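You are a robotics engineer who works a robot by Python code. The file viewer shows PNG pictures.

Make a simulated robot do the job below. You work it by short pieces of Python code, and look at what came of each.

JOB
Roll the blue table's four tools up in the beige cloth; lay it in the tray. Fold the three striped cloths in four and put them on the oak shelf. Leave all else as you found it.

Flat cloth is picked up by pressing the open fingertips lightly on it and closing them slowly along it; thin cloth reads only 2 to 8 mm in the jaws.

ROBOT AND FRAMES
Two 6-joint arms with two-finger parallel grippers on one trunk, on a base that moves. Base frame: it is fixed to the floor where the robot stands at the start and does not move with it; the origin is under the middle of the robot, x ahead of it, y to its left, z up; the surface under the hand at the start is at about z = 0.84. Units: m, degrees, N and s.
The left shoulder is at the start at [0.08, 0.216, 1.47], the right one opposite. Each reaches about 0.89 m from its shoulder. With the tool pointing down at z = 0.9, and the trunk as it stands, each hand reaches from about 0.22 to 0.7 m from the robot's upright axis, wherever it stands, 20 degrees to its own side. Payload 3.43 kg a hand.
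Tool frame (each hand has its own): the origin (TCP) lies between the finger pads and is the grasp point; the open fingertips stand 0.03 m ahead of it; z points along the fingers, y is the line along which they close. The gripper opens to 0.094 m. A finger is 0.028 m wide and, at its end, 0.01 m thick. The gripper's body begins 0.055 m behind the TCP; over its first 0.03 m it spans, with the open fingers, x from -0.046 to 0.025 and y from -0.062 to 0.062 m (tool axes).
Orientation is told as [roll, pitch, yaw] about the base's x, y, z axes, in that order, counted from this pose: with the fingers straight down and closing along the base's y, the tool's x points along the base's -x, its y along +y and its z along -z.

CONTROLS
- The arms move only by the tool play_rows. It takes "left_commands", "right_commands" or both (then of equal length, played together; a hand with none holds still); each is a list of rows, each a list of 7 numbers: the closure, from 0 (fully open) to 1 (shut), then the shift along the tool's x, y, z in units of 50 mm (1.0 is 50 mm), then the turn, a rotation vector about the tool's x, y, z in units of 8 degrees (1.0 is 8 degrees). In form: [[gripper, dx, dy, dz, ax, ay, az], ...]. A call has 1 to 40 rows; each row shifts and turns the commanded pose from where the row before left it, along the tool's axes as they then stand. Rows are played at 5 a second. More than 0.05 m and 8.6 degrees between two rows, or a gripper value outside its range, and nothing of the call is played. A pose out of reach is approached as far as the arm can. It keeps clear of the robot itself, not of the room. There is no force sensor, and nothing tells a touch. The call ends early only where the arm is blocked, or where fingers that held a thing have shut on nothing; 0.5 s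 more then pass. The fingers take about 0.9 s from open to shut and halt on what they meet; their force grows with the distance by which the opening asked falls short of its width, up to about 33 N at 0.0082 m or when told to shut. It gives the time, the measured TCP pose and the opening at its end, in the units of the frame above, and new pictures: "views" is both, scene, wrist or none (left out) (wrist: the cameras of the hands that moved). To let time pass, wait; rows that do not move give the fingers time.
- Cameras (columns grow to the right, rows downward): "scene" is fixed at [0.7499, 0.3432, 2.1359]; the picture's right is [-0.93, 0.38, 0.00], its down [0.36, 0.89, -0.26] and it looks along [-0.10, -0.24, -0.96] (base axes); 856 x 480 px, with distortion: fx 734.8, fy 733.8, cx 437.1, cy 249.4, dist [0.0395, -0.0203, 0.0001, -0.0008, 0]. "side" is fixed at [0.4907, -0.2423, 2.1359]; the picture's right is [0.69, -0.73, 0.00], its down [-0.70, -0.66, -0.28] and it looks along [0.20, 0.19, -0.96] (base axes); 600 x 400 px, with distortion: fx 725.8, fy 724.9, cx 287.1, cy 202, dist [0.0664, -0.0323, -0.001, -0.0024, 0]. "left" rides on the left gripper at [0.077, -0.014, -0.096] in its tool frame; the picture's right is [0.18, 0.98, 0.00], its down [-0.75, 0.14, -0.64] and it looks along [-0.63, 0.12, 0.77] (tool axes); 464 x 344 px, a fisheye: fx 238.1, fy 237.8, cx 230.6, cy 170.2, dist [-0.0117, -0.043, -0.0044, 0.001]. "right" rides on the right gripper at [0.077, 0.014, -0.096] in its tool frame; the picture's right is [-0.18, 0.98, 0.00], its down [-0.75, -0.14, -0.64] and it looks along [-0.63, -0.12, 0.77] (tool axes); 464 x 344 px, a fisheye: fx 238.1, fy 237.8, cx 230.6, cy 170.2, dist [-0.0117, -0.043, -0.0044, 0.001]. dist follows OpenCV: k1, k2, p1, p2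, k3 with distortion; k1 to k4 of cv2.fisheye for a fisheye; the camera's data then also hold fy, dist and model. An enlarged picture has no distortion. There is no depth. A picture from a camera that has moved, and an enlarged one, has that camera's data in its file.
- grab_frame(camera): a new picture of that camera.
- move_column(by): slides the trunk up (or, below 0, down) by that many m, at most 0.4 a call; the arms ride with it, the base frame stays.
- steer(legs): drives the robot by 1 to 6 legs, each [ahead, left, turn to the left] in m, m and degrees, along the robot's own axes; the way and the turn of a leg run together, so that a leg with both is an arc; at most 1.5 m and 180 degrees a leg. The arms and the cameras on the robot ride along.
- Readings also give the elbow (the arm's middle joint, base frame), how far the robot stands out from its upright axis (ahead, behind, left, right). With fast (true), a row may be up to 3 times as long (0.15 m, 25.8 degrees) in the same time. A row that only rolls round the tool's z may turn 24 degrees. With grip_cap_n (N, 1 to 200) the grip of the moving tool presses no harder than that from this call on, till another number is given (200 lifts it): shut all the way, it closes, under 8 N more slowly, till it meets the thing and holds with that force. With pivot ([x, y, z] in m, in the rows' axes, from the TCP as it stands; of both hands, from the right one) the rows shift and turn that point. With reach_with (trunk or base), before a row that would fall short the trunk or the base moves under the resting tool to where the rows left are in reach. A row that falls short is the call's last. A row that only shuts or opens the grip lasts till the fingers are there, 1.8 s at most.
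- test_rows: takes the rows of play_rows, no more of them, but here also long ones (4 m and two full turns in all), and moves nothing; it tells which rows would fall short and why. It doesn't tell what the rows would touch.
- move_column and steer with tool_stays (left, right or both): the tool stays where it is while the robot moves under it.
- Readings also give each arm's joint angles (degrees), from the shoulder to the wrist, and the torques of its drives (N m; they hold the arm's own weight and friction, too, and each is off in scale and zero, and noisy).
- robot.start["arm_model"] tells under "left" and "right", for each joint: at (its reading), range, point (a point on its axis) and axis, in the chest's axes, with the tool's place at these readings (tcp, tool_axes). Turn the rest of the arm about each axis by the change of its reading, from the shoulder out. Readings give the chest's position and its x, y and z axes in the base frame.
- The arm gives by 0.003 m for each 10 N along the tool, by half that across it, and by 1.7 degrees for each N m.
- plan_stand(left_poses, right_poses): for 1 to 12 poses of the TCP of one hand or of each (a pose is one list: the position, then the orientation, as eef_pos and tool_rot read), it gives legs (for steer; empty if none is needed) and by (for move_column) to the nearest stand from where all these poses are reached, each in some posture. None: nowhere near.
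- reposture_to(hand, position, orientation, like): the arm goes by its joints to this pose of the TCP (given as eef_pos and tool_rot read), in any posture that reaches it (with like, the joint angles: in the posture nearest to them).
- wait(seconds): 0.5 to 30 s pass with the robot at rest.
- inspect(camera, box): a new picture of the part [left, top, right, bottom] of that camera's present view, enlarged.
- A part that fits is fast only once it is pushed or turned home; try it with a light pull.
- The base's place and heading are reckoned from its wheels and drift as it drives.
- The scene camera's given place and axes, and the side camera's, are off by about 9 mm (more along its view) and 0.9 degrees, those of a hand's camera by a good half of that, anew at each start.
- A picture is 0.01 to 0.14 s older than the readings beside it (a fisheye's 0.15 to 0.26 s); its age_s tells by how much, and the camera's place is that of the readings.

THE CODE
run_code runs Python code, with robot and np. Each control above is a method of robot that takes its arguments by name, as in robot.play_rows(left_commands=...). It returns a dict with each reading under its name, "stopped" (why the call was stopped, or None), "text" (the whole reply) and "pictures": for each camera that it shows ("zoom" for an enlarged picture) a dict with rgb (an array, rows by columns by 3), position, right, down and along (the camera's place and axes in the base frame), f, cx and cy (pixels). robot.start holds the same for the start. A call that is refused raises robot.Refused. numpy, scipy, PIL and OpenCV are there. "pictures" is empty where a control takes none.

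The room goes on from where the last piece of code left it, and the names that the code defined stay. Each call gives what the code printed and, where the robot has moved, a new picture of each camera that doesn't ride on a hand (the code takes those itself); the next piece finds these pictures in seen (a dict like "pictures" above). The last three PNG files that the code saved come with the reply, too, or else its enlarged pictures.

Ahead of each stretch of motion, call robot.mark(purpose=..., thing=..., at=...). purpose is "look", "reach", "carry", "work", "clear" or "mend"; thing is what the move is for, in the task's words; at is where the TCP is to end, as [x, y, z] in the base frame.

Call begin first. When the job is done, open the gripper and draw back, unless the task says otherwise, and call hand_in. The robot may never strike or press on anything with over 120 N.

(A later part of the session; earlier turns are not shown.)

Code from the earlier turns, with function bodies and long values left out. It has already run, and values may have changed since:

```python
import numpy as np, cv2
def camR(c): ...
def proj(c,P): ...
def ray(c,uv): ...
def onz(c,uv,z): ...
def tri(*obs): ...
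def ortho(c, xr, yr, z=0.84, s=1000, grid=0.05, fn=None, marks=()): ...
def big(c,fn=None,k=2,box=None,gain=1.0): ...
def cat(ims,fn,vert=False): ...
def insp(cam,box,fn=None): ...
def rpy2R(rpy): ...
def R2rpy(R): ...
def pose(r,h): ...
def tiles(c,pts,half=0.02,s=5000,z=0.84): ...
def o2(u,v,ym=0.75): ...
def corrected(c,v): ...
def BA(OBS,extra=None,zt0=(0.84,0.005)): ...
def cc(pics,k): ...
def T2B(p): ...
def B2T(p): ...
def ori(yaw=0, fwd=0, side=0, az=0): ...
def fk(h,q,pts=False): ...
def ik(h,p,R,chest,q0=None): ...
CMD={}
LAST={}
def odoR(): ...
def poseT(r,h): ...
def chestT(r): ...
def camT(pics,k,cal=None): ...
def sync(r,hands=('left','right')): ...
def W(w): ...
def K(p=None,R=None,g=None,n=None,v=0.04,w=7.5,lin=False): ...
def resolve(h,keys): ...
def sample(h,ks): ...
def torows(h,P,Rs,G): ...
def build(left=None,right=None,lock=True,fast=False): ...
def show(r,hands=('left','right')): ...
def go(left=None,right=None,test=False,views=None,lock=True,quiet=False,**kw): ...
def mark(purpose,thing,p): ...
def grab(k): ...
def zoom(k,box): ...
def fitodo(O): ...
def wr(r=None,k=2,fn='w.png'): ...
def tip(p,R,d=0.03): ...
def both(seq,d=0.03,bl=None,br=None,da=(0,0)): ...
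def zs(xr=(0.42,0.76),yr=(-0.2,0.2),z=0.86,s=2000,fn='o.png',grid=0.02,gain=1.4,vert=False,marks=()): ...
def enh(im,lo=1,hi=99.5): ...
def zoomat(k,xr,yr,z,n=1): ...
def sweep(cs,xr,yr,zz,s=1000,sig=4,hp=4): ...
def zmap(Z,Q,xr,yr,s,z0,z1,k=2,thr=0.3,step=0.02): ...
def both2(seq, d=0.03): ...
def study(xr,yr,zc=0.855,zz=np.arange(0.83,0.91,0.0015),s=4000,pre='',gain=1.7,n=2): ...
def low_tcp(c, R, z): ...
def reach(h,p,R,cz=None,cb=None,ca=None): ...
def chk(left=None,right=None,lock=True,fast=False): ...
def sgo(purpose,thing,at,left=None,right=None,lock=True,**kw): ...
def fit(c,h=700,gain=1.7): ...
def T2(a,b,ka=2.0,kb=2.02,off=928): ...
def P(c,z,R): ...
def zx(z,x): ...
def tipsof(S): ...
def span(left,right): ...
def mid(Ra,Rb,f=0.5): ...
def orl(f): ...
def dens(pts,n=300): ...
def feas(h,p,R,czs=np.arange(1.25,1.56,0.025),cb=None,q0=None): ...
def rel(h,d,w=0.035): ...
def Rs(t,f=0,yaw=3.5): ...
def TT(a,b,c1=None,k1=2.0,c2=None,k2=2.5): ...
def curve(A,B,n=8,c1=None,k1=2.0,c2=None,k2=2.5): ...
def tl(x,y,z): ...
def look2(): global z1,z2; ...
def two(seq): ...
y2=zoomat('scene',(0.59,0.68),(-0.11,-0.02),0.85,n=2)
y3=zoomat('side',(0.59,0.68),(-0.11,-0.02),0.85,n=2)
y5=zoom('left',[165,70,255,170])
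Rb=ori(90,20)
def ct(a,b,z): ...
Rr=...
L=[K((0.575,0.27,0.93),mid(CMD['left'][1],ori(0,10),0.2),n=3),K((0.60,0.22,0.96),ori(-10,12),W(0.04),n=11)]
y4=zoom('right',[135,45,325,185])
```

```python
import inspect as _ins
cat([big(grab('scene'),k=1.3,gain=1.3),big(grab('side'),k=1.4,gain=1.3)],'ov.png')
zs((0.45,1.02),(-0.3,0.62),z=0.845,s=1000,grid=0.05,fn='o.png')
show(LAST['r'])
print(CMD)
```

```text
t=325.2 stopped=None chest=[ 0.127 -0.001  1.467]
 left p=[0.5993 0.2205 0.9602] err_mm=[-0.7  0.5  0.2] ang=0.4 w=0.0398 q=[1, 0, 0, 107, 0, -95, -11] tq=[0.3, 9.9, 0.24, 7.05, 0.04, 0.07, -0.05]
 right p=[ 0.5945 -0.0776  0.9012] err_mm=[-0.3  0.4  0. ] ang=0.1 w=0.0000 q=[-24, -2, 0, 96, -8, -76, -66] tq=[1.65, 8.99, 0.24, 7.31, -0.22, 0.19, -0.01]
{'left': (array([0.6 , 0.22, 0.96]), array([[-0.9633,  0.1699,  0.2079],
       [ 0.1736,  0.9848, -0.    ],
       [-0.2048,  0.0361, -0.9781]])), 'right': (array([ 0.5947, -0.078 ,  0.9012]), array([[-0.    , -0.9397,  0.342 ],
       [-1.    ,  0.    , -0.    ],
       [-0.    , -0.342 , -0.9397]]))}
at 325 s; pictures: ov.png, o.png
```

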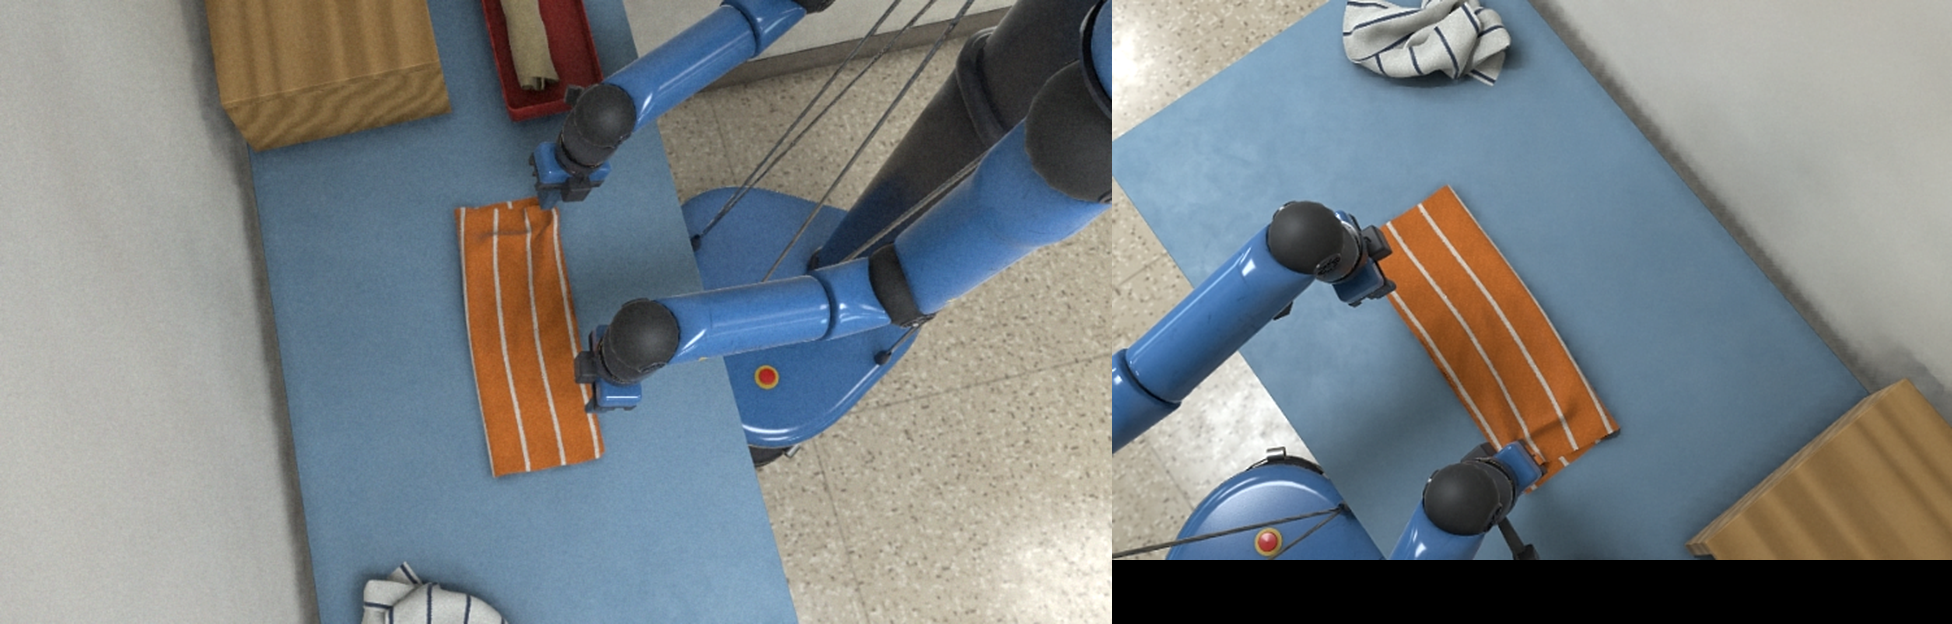

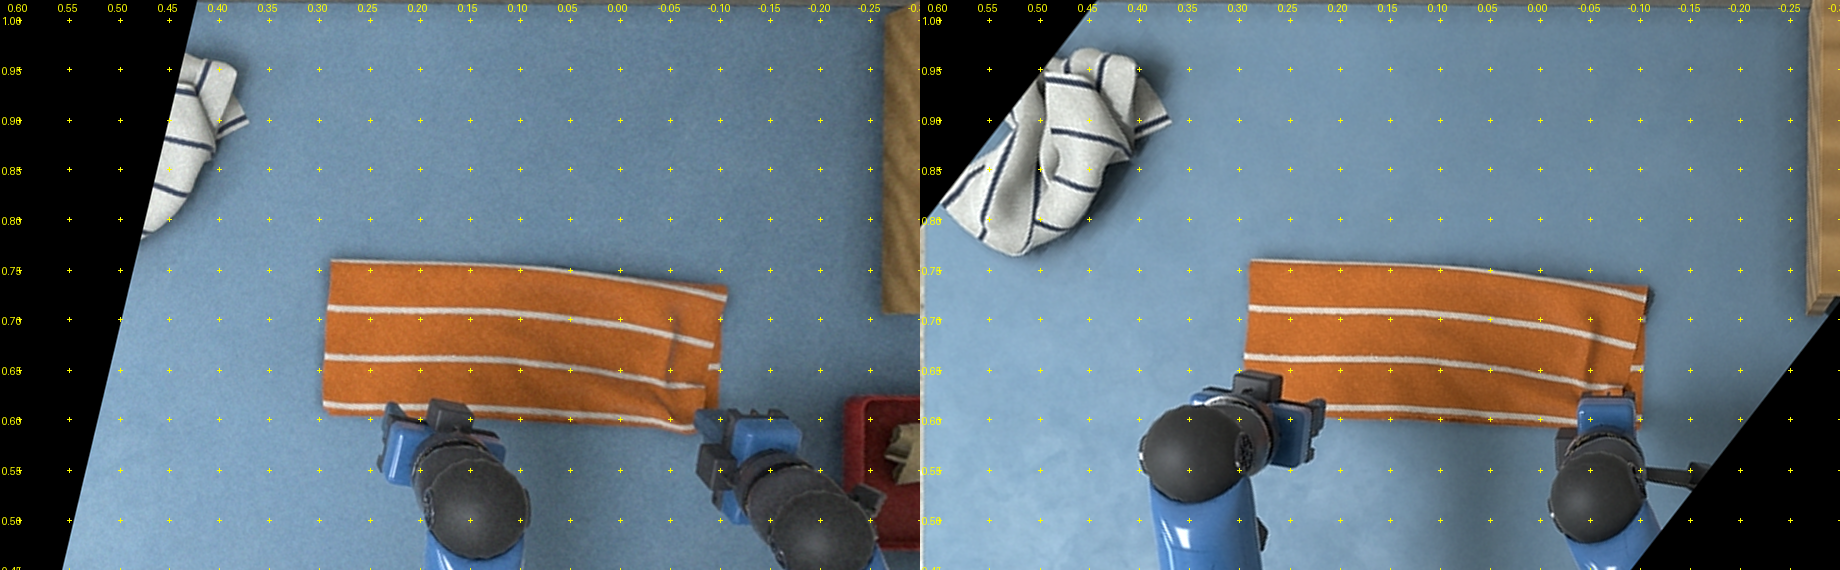

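```python
zs((0.57,0.77),(-0.14,0.0),z=0.843,s=4500,grid=0.02,fn='o.png')
wr()
print(np.round(Rs(4,5,-5),3)); print(np.round(ori(10,20),3))
```

```text
[[-0.992  0.087  0.093]
 [ 0.093  0.994  0.062]
 [-0.087  0.07  -0.994]]
[[-0.925 -0.163  0.342]
 [-0.174  0.985  0.   ]
 [-0.337 -0.059 -0.94 ]]
at 325 s; pictures: o.png, w.png
```

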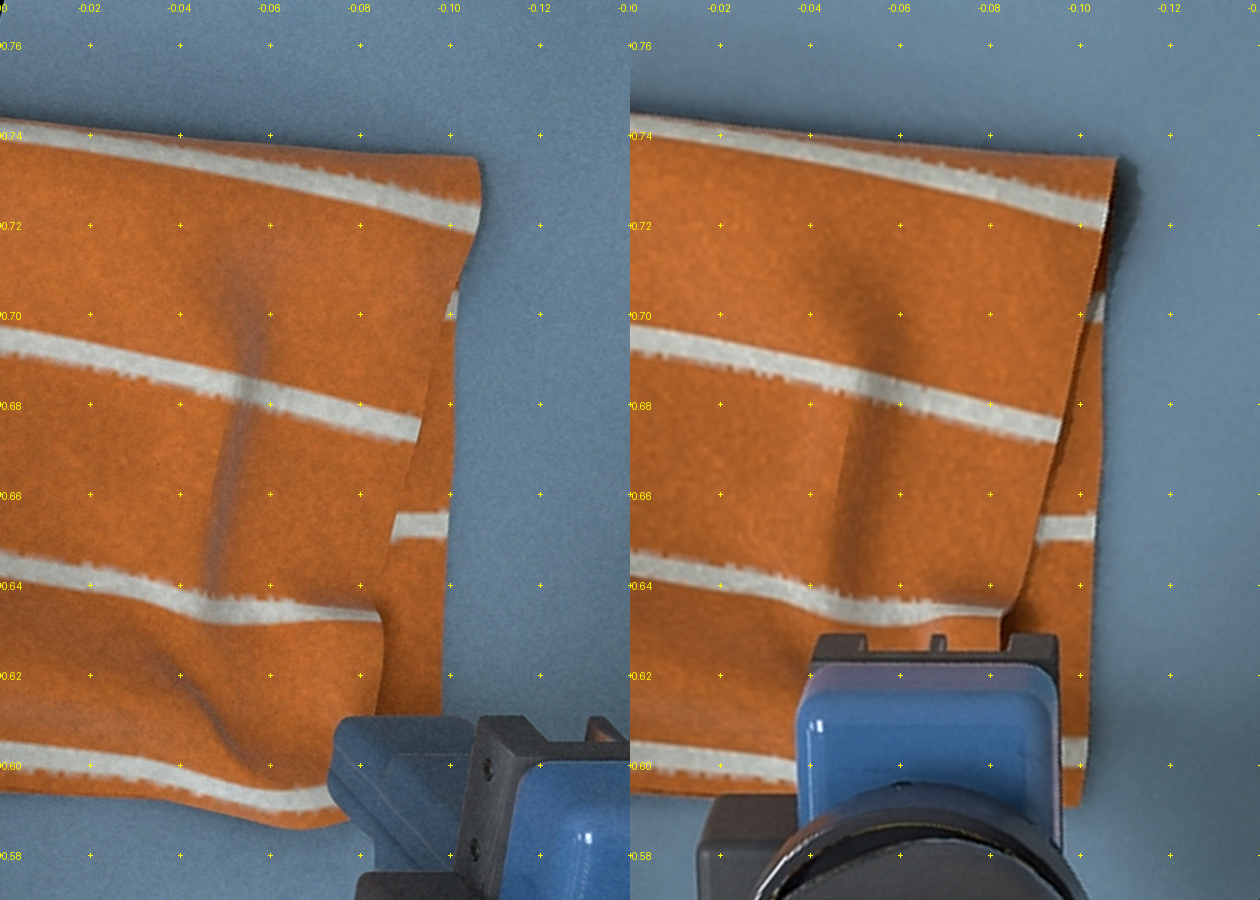

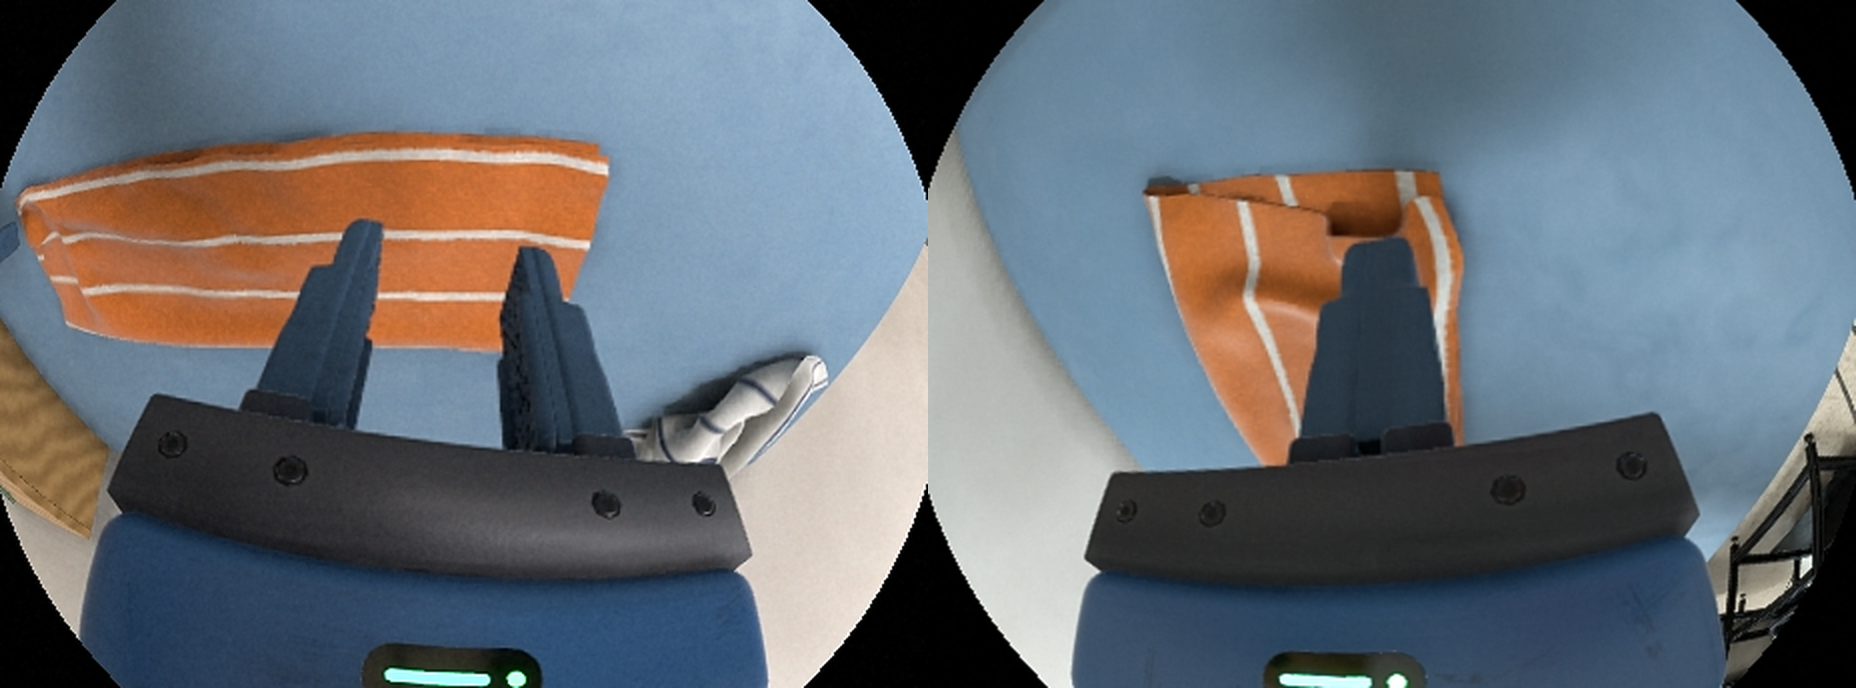

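```python
YW=-4
RE=Rs(4,0,YW); uy=np.array([-np.sin(np.radians(YW)),np.cos(np.radians(YW))])
cE=np.array([0.665,-0.1075])+0.021*uy
print(cE)
for f in (0,4,8): feas('left',P(cE,0.842,Rs(4,f,YW)),Rs(4,f,YW))
L=[K((0.615,0.16,0.96),mid(CMD['left'][1],RE,0.3),g=W(0.042),n=4),K((0.65,0.0,0.94),mid(CMD['left'][1],RE,0.8),n=5),K(P(cE+0.004*uy,0.885,RE),RE,n=3),K(P(cE,0.857,RE),RE,n=3)]
Rr=[K((0.585,-0.12,0.95),ori(70,20),g=W(0.02),n=3),K((0.57,-0.22,0.99),ori(30,18),g=W(0.042),n=5),K((0.565,-0.26,1.0),ori(5,15),n=4)]
print(chk(L,Rr,False))
S=build(L,Rr,False); print({h:len(S[h][0]) for h in S})
t=tipsof(S); print(np.round(np.c_[t['left'],t['right']],3))
```

```text
[ 0.6665 -0.0866]
left [ 0.666 -0.089  0.872] (np.float64(1.275), np.float64(1.45))
left [ 0.664 -0.088  0.872] (np.float64(1.25), np.float64(1.475))
left [ 0.662 -0.088  0.872] (np.float64(1.25), np.float64(1.5))
True
{'left': 15, 'right': 15}
[[ 0.609  0.21   0.931  0.602 -0.091  0.892]
 [ 0.612  0.197  0.93   0.598 -0.105  0.909]
 [ 0.615  0.18   0.93   0.595 -0.12   0.922]
 [ 0.619  0.161  0.93   0.592 -0.139  0.932]
 [ 0.625  0.136  0.929  0.588 -0.161  0.942]
 [ 0.631  0.105  0.926  0.585 -0.183  0.95 ]
 [ 0.638  0.069  0.921  0.582 -0.204  0.957]
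 [ 0.645  0.034  0.916  0.579 -0.22   0.961]
 [ 0.651  0.002  0.91   0.577 -0.233  0.965]
 [ 0.658 -0.033  0.903  0.575 -0.244  0.968]
 [ 0.664 -0.066  0.894  0.574 -0.253  0.97 ]
 [ 0.667 -0.083  0.885  0.573 -0.26   0.971]
 [ 0.667 -0.085  0.876  0.573 -0.26   0.971]
 [ 0.667 -0.086  0.867  0.573 -0.26   0.971]
 [ 0.666 -0.087  0.857  0.573 -0.26   0.971]]
at 325 s; pictures: scene, side
```

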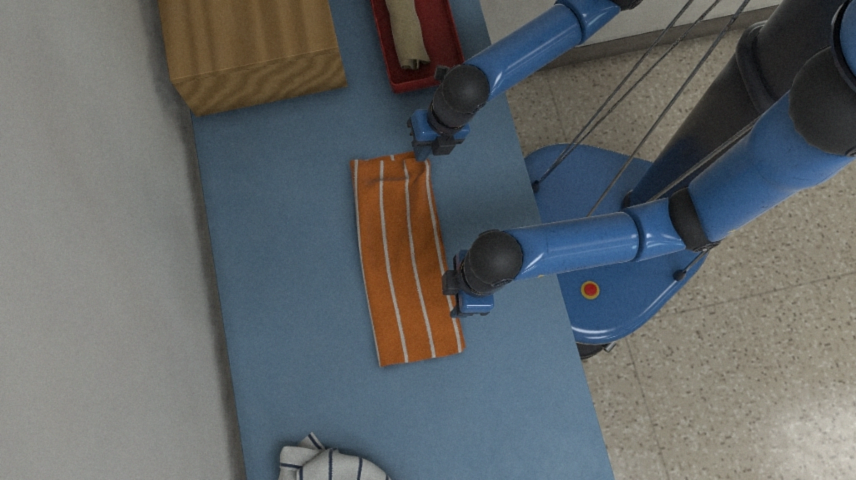

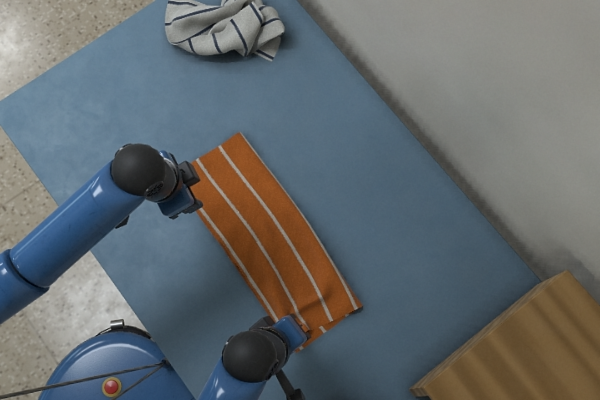

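```python
RE=Rs(4,3,YW)
L=[K((0.615,0.16,0.96),mid(CMD['left'][1],RE,0.3),g=W(0.042),n=4),K((0.65,0.0,0.94),mid(CMD['left'][1],RE,0.8),n=5),K(P(cE+0.004*uy,0.885,RE),RE,n=3),K(P(cE,0.857,RE),RE,n=3)]
r=sgo('reach','orange striped cloth, right end',P(cE,0.842,RE),left=L,right=Rr,lock=False)
wr()
zs((0.57,0.77),(-0.14,0.0),z=0.843,s=4000,grid=0.02,fn='o.png')
```

```text
rows 15 t=328.5 stopped=None chest=[ 0.127 -0.002  1.467]
 left p=[ 0.6648 -0.0884  0.8868] err_mm=[ 0.   0.1 -0.1] ang=0.4 w=0.0428 q=[-35, 36, 0, 41, -6, -77, 32] tq=[-0.03, 22.46, 0.04, 6.69, -0.02, -0.01, 0.01]
 right p=[ 0.5653 -0.2606  0.9995] err_mm=[ 0.3 -0.6 -0.5] ang=0.3 w=0.0416 q=[8, -5, 0, 119, 2, -99, -12] tq=[1.62, 6.99, 0.32, 7.14, 0.07, 0.1, -0.07]
at 328 s; pictures: scene, side, w.png, o.png
```

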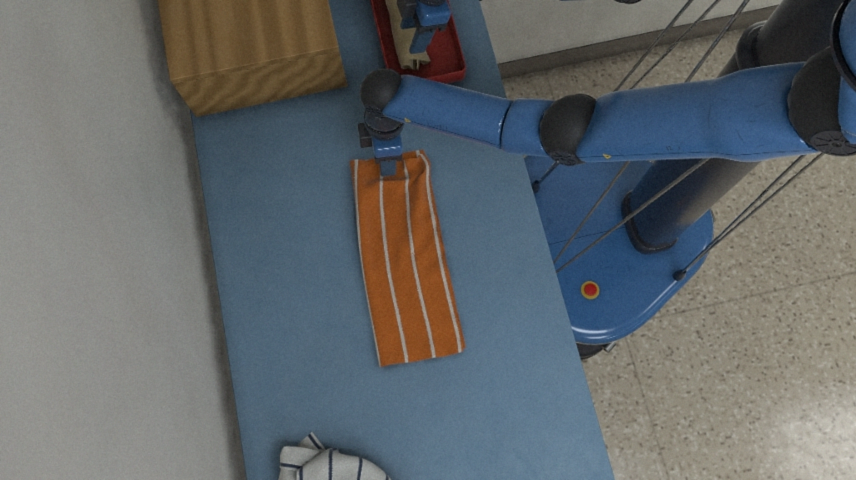

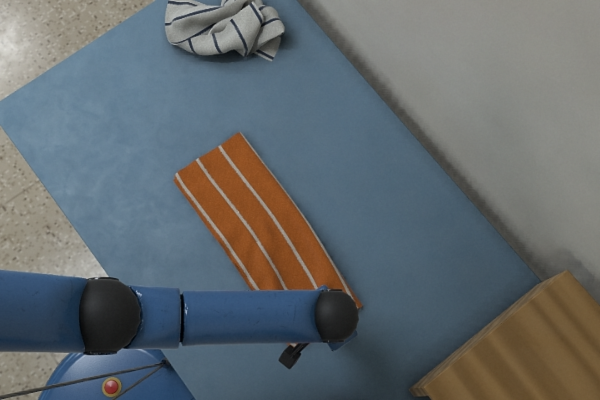

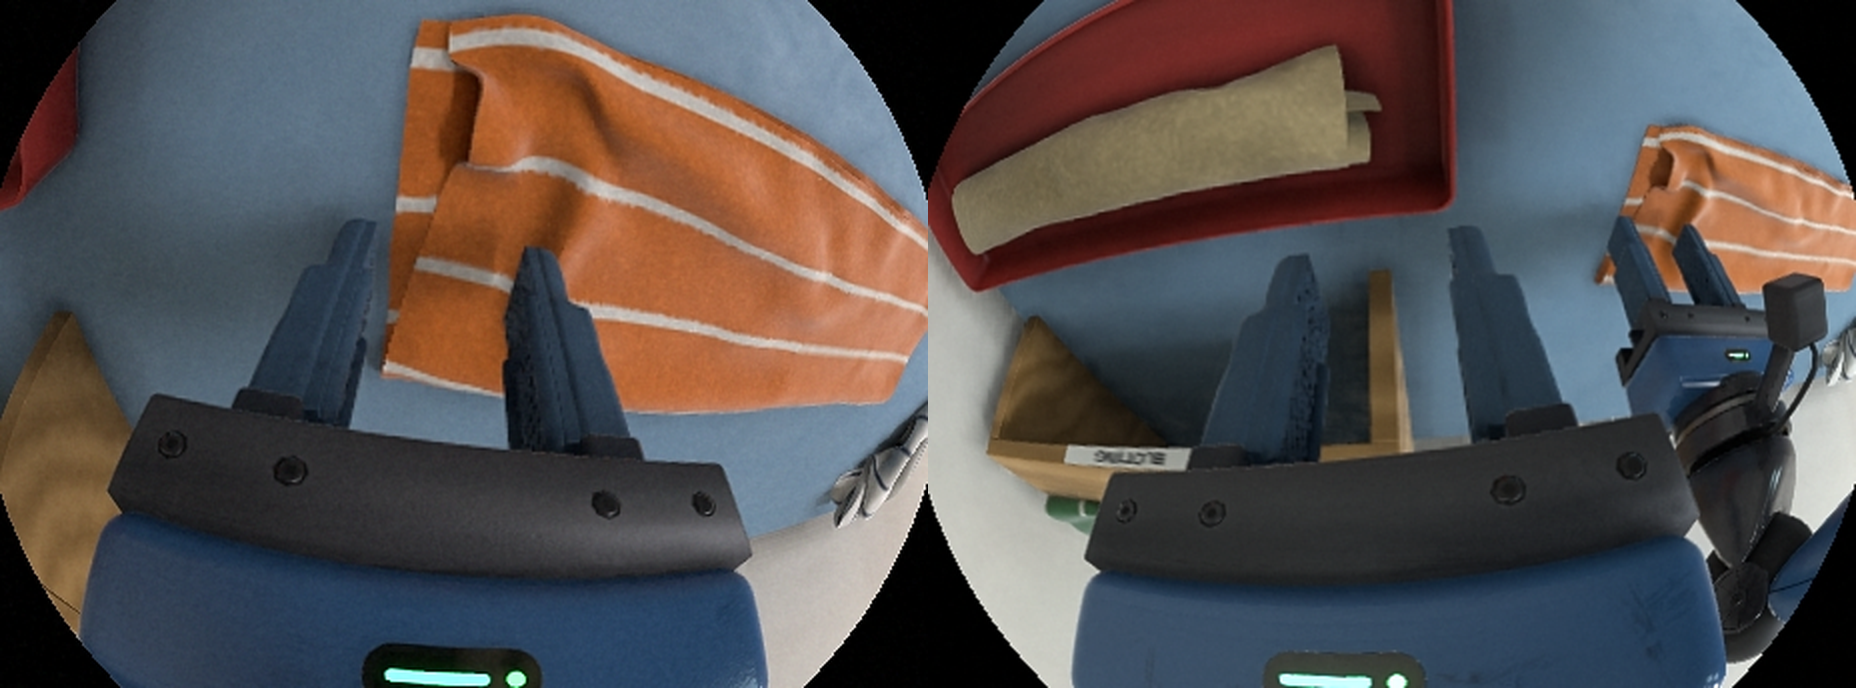

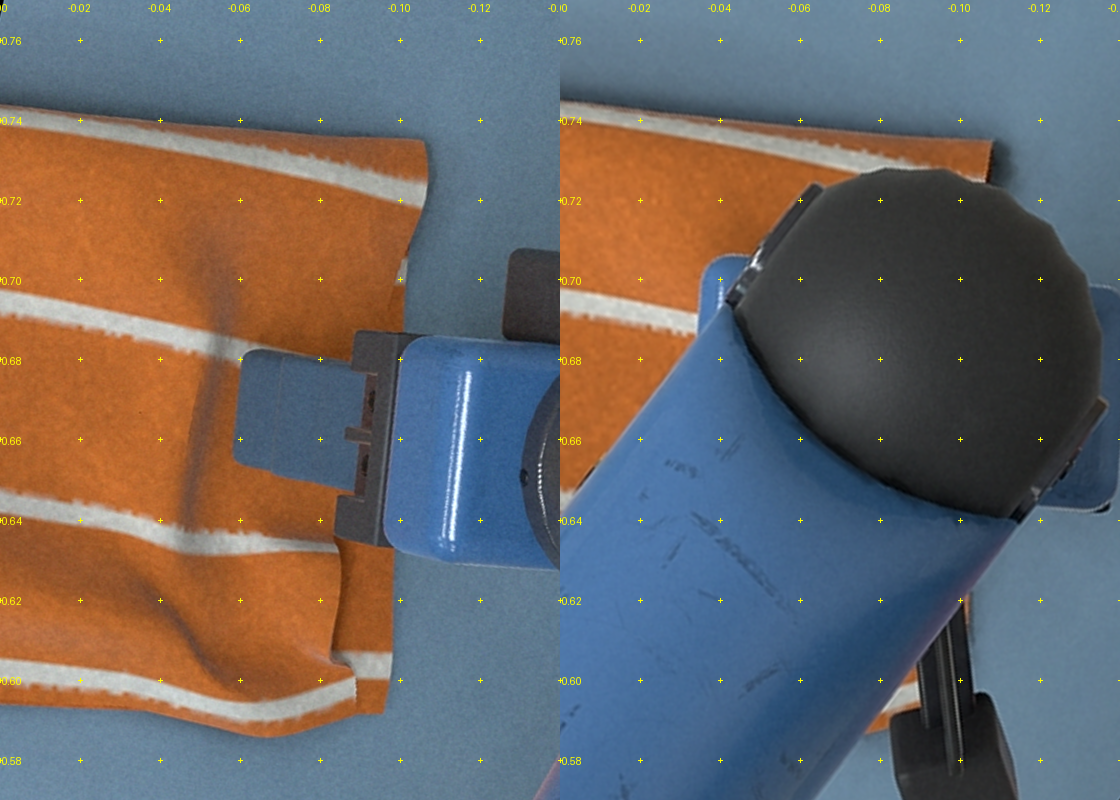

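```python
c2=cE+0.017*uy
r=sgo('reach','orange striped cloth, right end',P(c2,0.841,RE),left=[K(P(cE,0.845,RE),RE,n=2,lin=True),K(P(cE,0.841,RE),RE,n=2,lin=True),K(n=1),K(P(c2,0.841,RE),RE,g=1,n=9,lin=True),K(n=2)])
wr()
zs((0.57,0.77),(-0.14,0.0),z=0.843,s=4000,grid=0.02,fn='o.png')
```

```text
rows 16 t=331.7 stopped=None chest=[ 0.126 -0.002  1.467]
 left p=[ 0.6665 -0.0713  0.8727] err_mm=[0.6 0.3 1.8] ang=0.3 w=0.0074 q=[-34, 36, 0, 39, -5, -74, 31] tq=[-0.33, 19.14, -0.04, 5.1, -0.23, -0.14, 0.04]
at 332 s; pictures: scene, side, w.png, o.png
```

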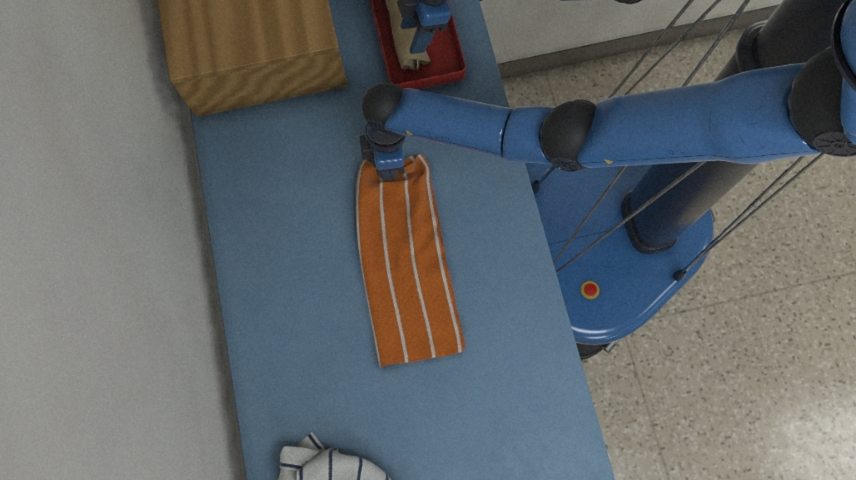

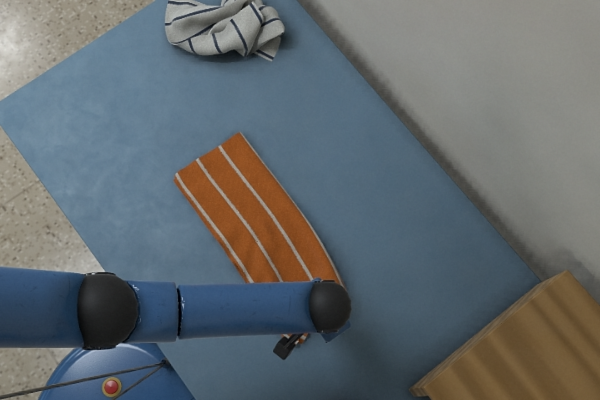

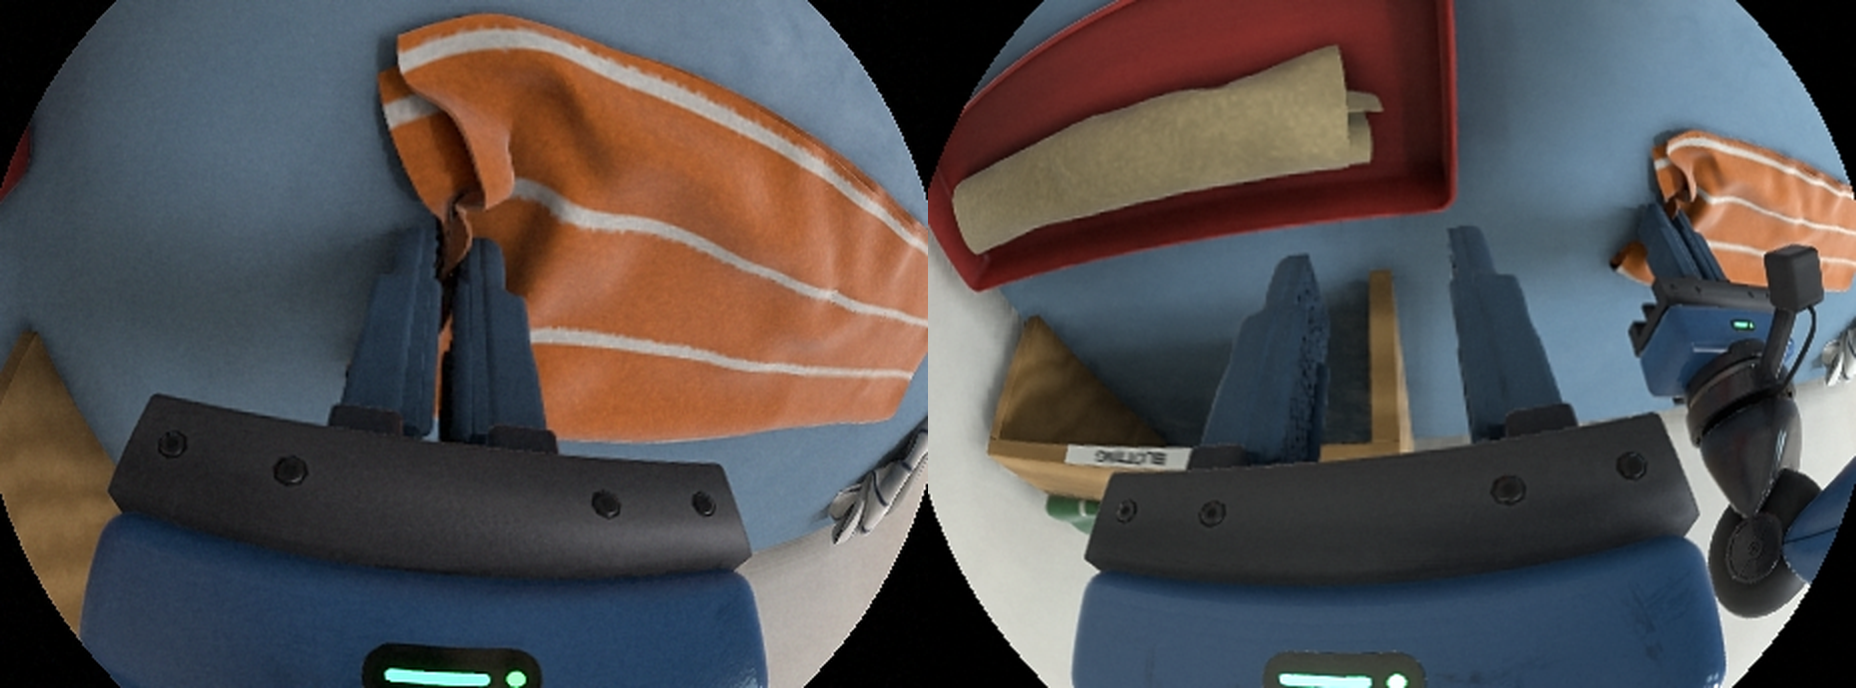

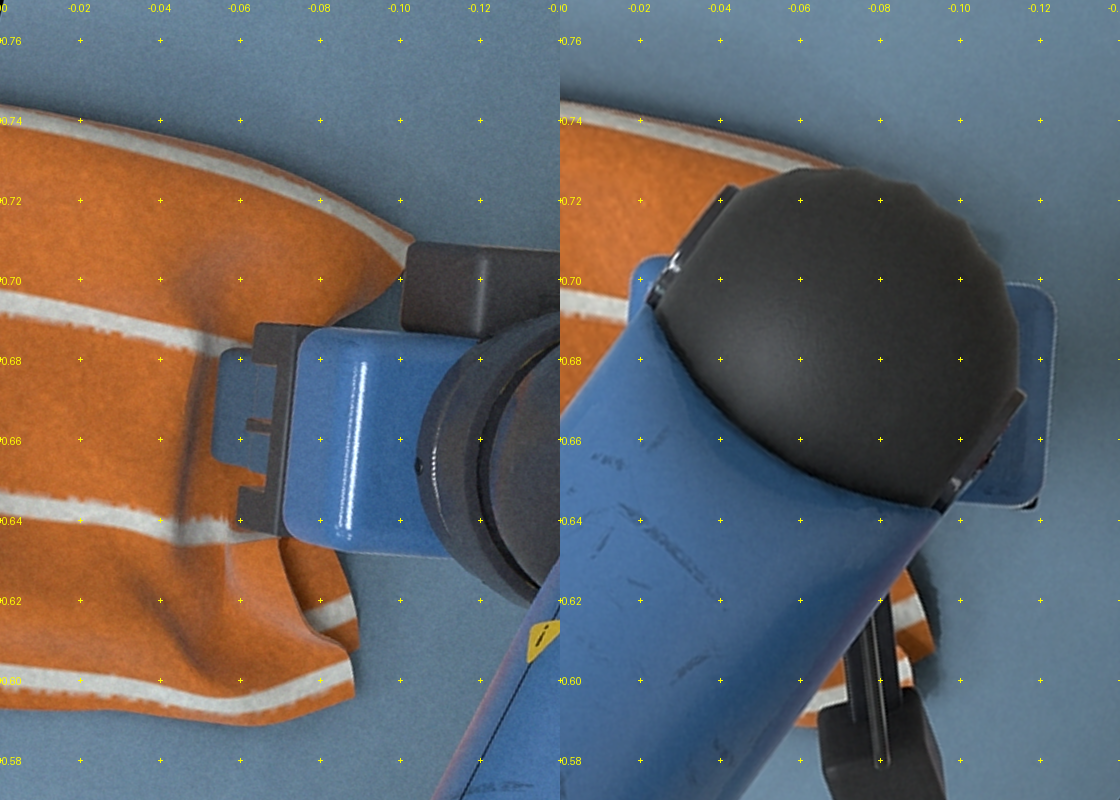

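```python
def arcpt(b,z,t,f,yaw=-3.5,a=None):
    R=Rs(t,f,yaw); aa=0.667+(b+0.07)*(0.683-0.667)/(0.283+0.07) if a is None else a
    return P((aa,b),z,R),R
A1=arcpt(-0.062,0.866,6,4); A2=arcpt(-0.015,0.925,10,5); A3=arcpt(0.10,0.962,-5,9); A4=arcpt(0.205,0.935,-24,7); A5=arcpt(0.281,0.862,-38,4)
for A in (A1,A2,A3,A4,A5): feas('left',*A)
r=sgo('work','orange striped cloth, second fold',A5[0],left=[K(*A1,n=2),K(*A2,n=4),K(*A3,n=6)])
wr()
z1=zoomat('scene',(0.56,0.78),(-0.08,0.31),(0.84,0.97)); z2=zoomat('side',(0.56,0.78),(-0.08,0.31),(0.84,0.97))
cat([fit(z1,700,1.4),fit(z2,700,1.4)],'z.png')
```

```text
left [ 0.665 -0.065  0.896] (np.float64(1.3), np.float64(1.5))
left [ 0.667 -0.02   0.954] (np.float64(1.375), np.float64(1.55))
left [0.67  0.103 0.992] (np.float64(1.4), np.float64(1.55))
left [0.677 0.217 0.962] (np.float64(1.375), np.float64(1.55))
left [0.682 0.3   0.886] (np.float64(1.325), np.float64(1.475))
rows 12 t=334.6 stopped=None chest=[ 0.127 -0.001  1.467]
 left p=[0.6695 0.1034 0.9921] err_mm=[-0.7  0.5  0.6] ang=0.3 w=0.0072 q=[-12, 15, 0, 94, 3, -99, 10] tq=[0.1, 16.53, -0.18, 7.11, 0.07, 0.12, -0.08]
(856, 479) k=1.461
(600, 396) k=1.768
at 335 s; pictures: scene, side, w.png
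```

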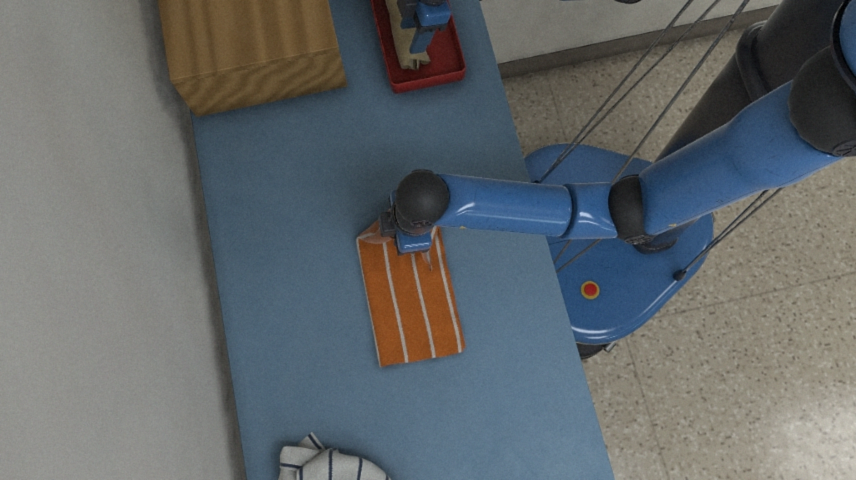

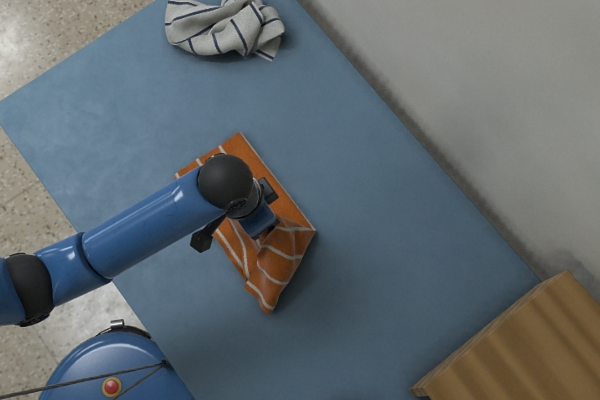

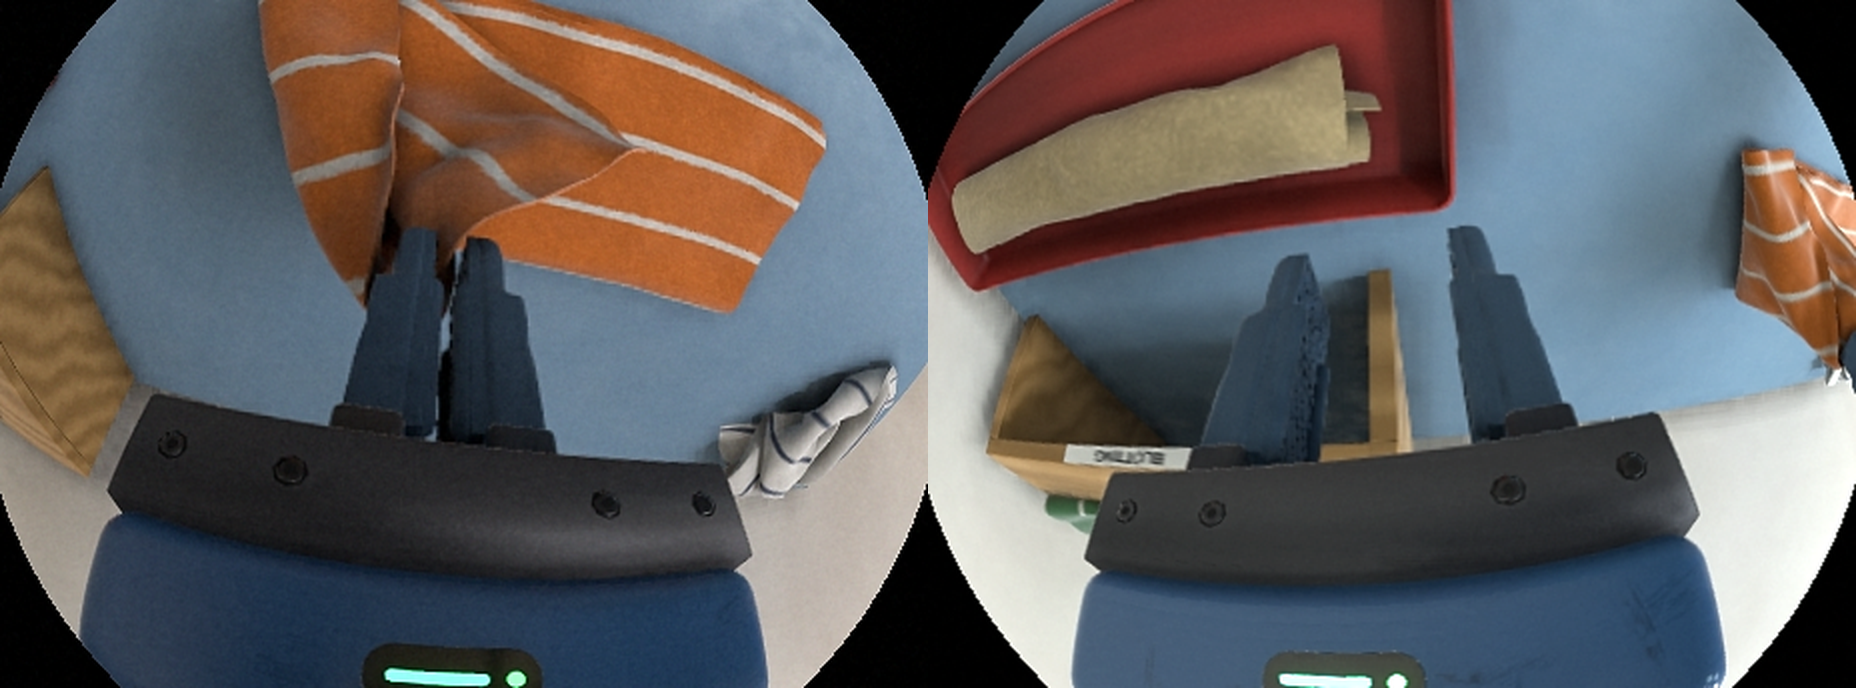

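```python
cat([fit(z1,600,1.4),fit(z2,600,1.4)],'z.png')
c=zoom('right',(370,50,464,210)); cl=zoom('left',(110,0,340,170))
cat([fit(c,760,1.3),fit(cl,760,1.3)],'z2.png')
```

```text
(856, 479) k=1.253
(600, 396) k=1.515
(464, 464) k=1.638
(464, 464) k=1.638
at 335 s; pictures: z.png, z2.png
```

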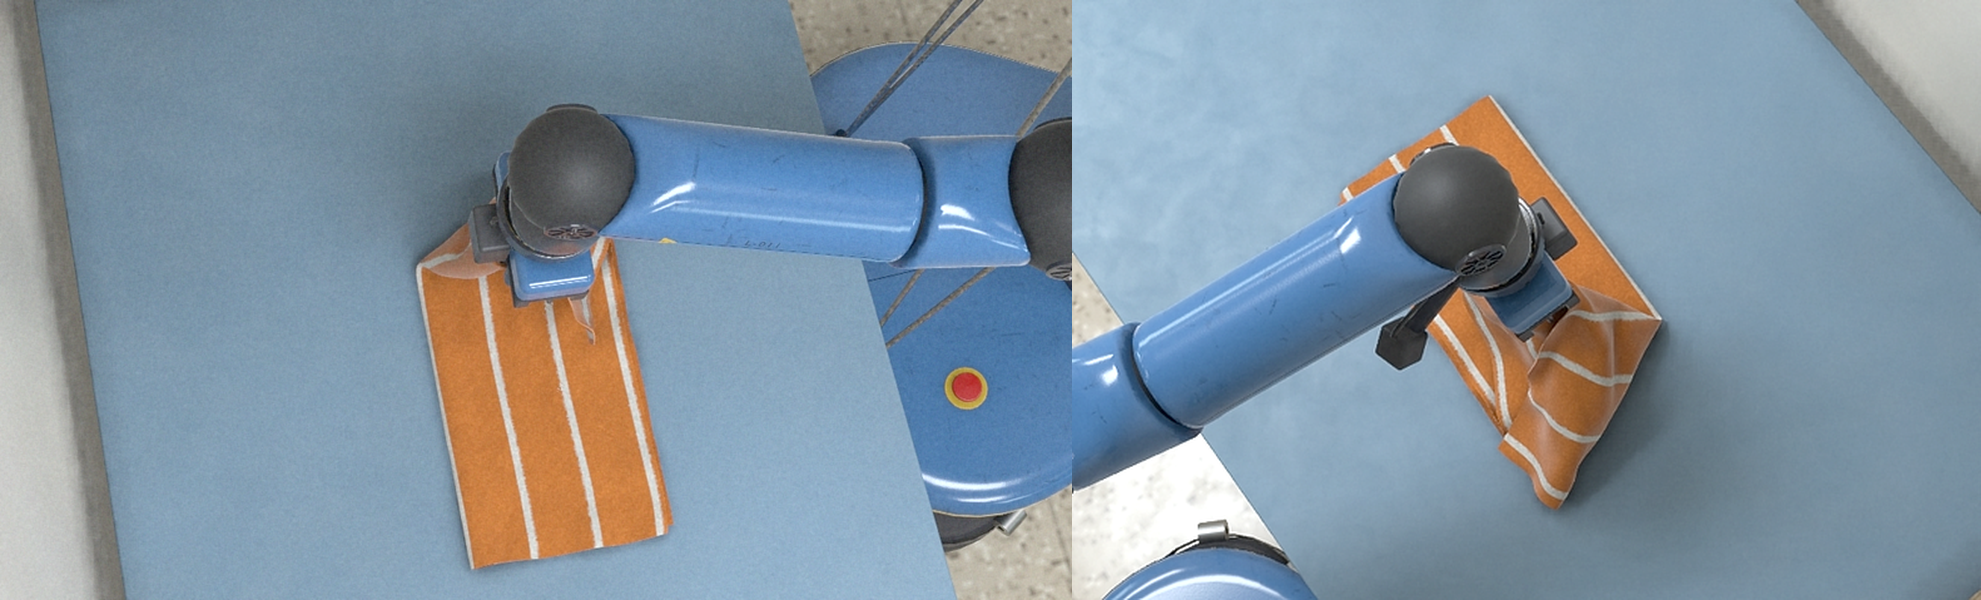

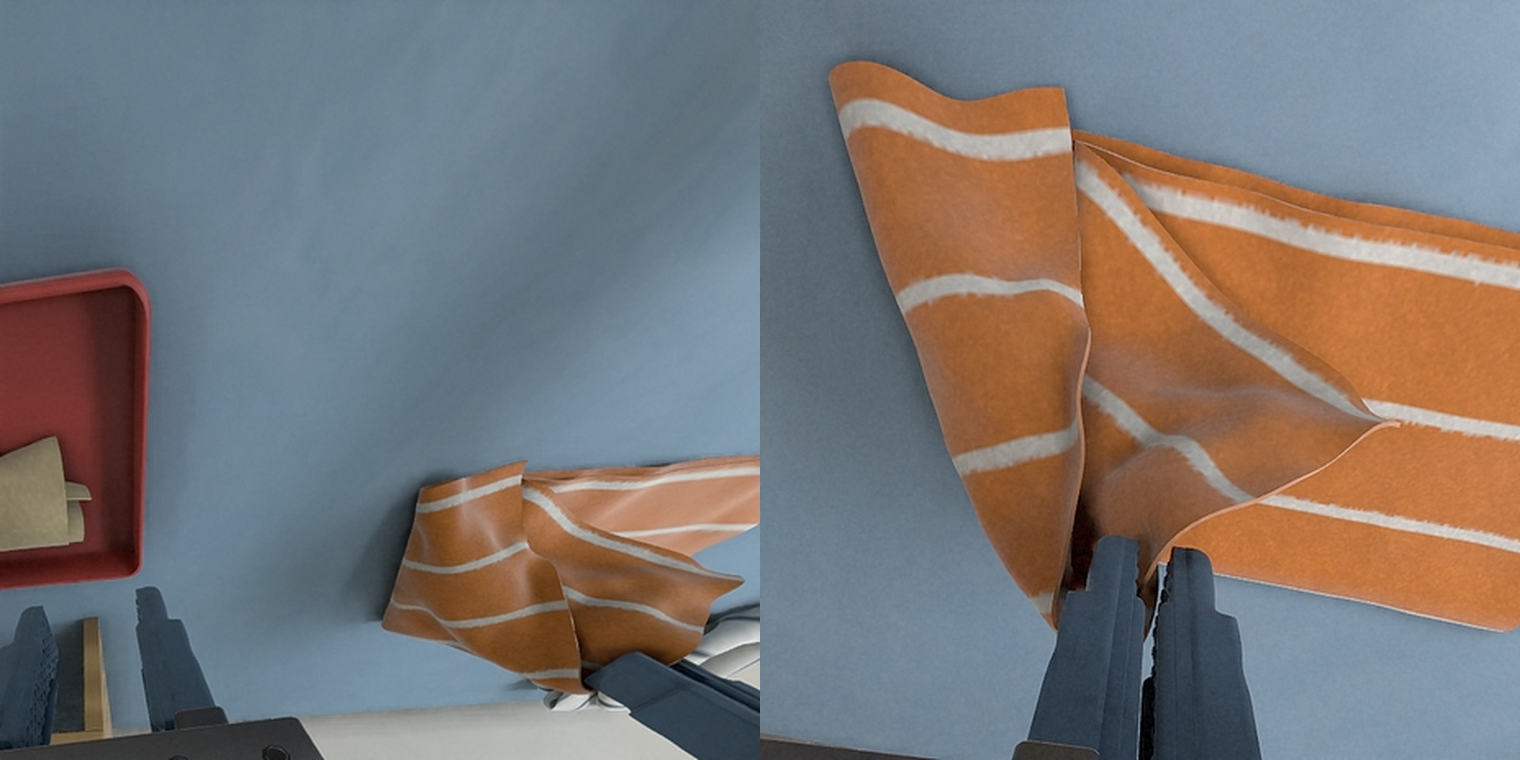

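```python
zs_=zoomat('side',(0.57,0.76),(-0.03,0.16),(0.84,0.96),n=2)
cr=zoom('right',(405,60,464,200))
print(zs_['rgb'].shape,cr['rgb'].shape)
cat([fit(zs_,800,1.4).crop((150,0,1100,800)),fit(cr,928,1.3).crop((0,0,928,928))],'z.png')
fit(cl,928,1.3).save('z2.png')
```

```text
(396, 600, 3) (464, 464, 3)
(600, 396) k=2.020
(464, 464) k=2.000
(464, 464) k=2.000
at 335 s; pictures: z.png, z2.png
```

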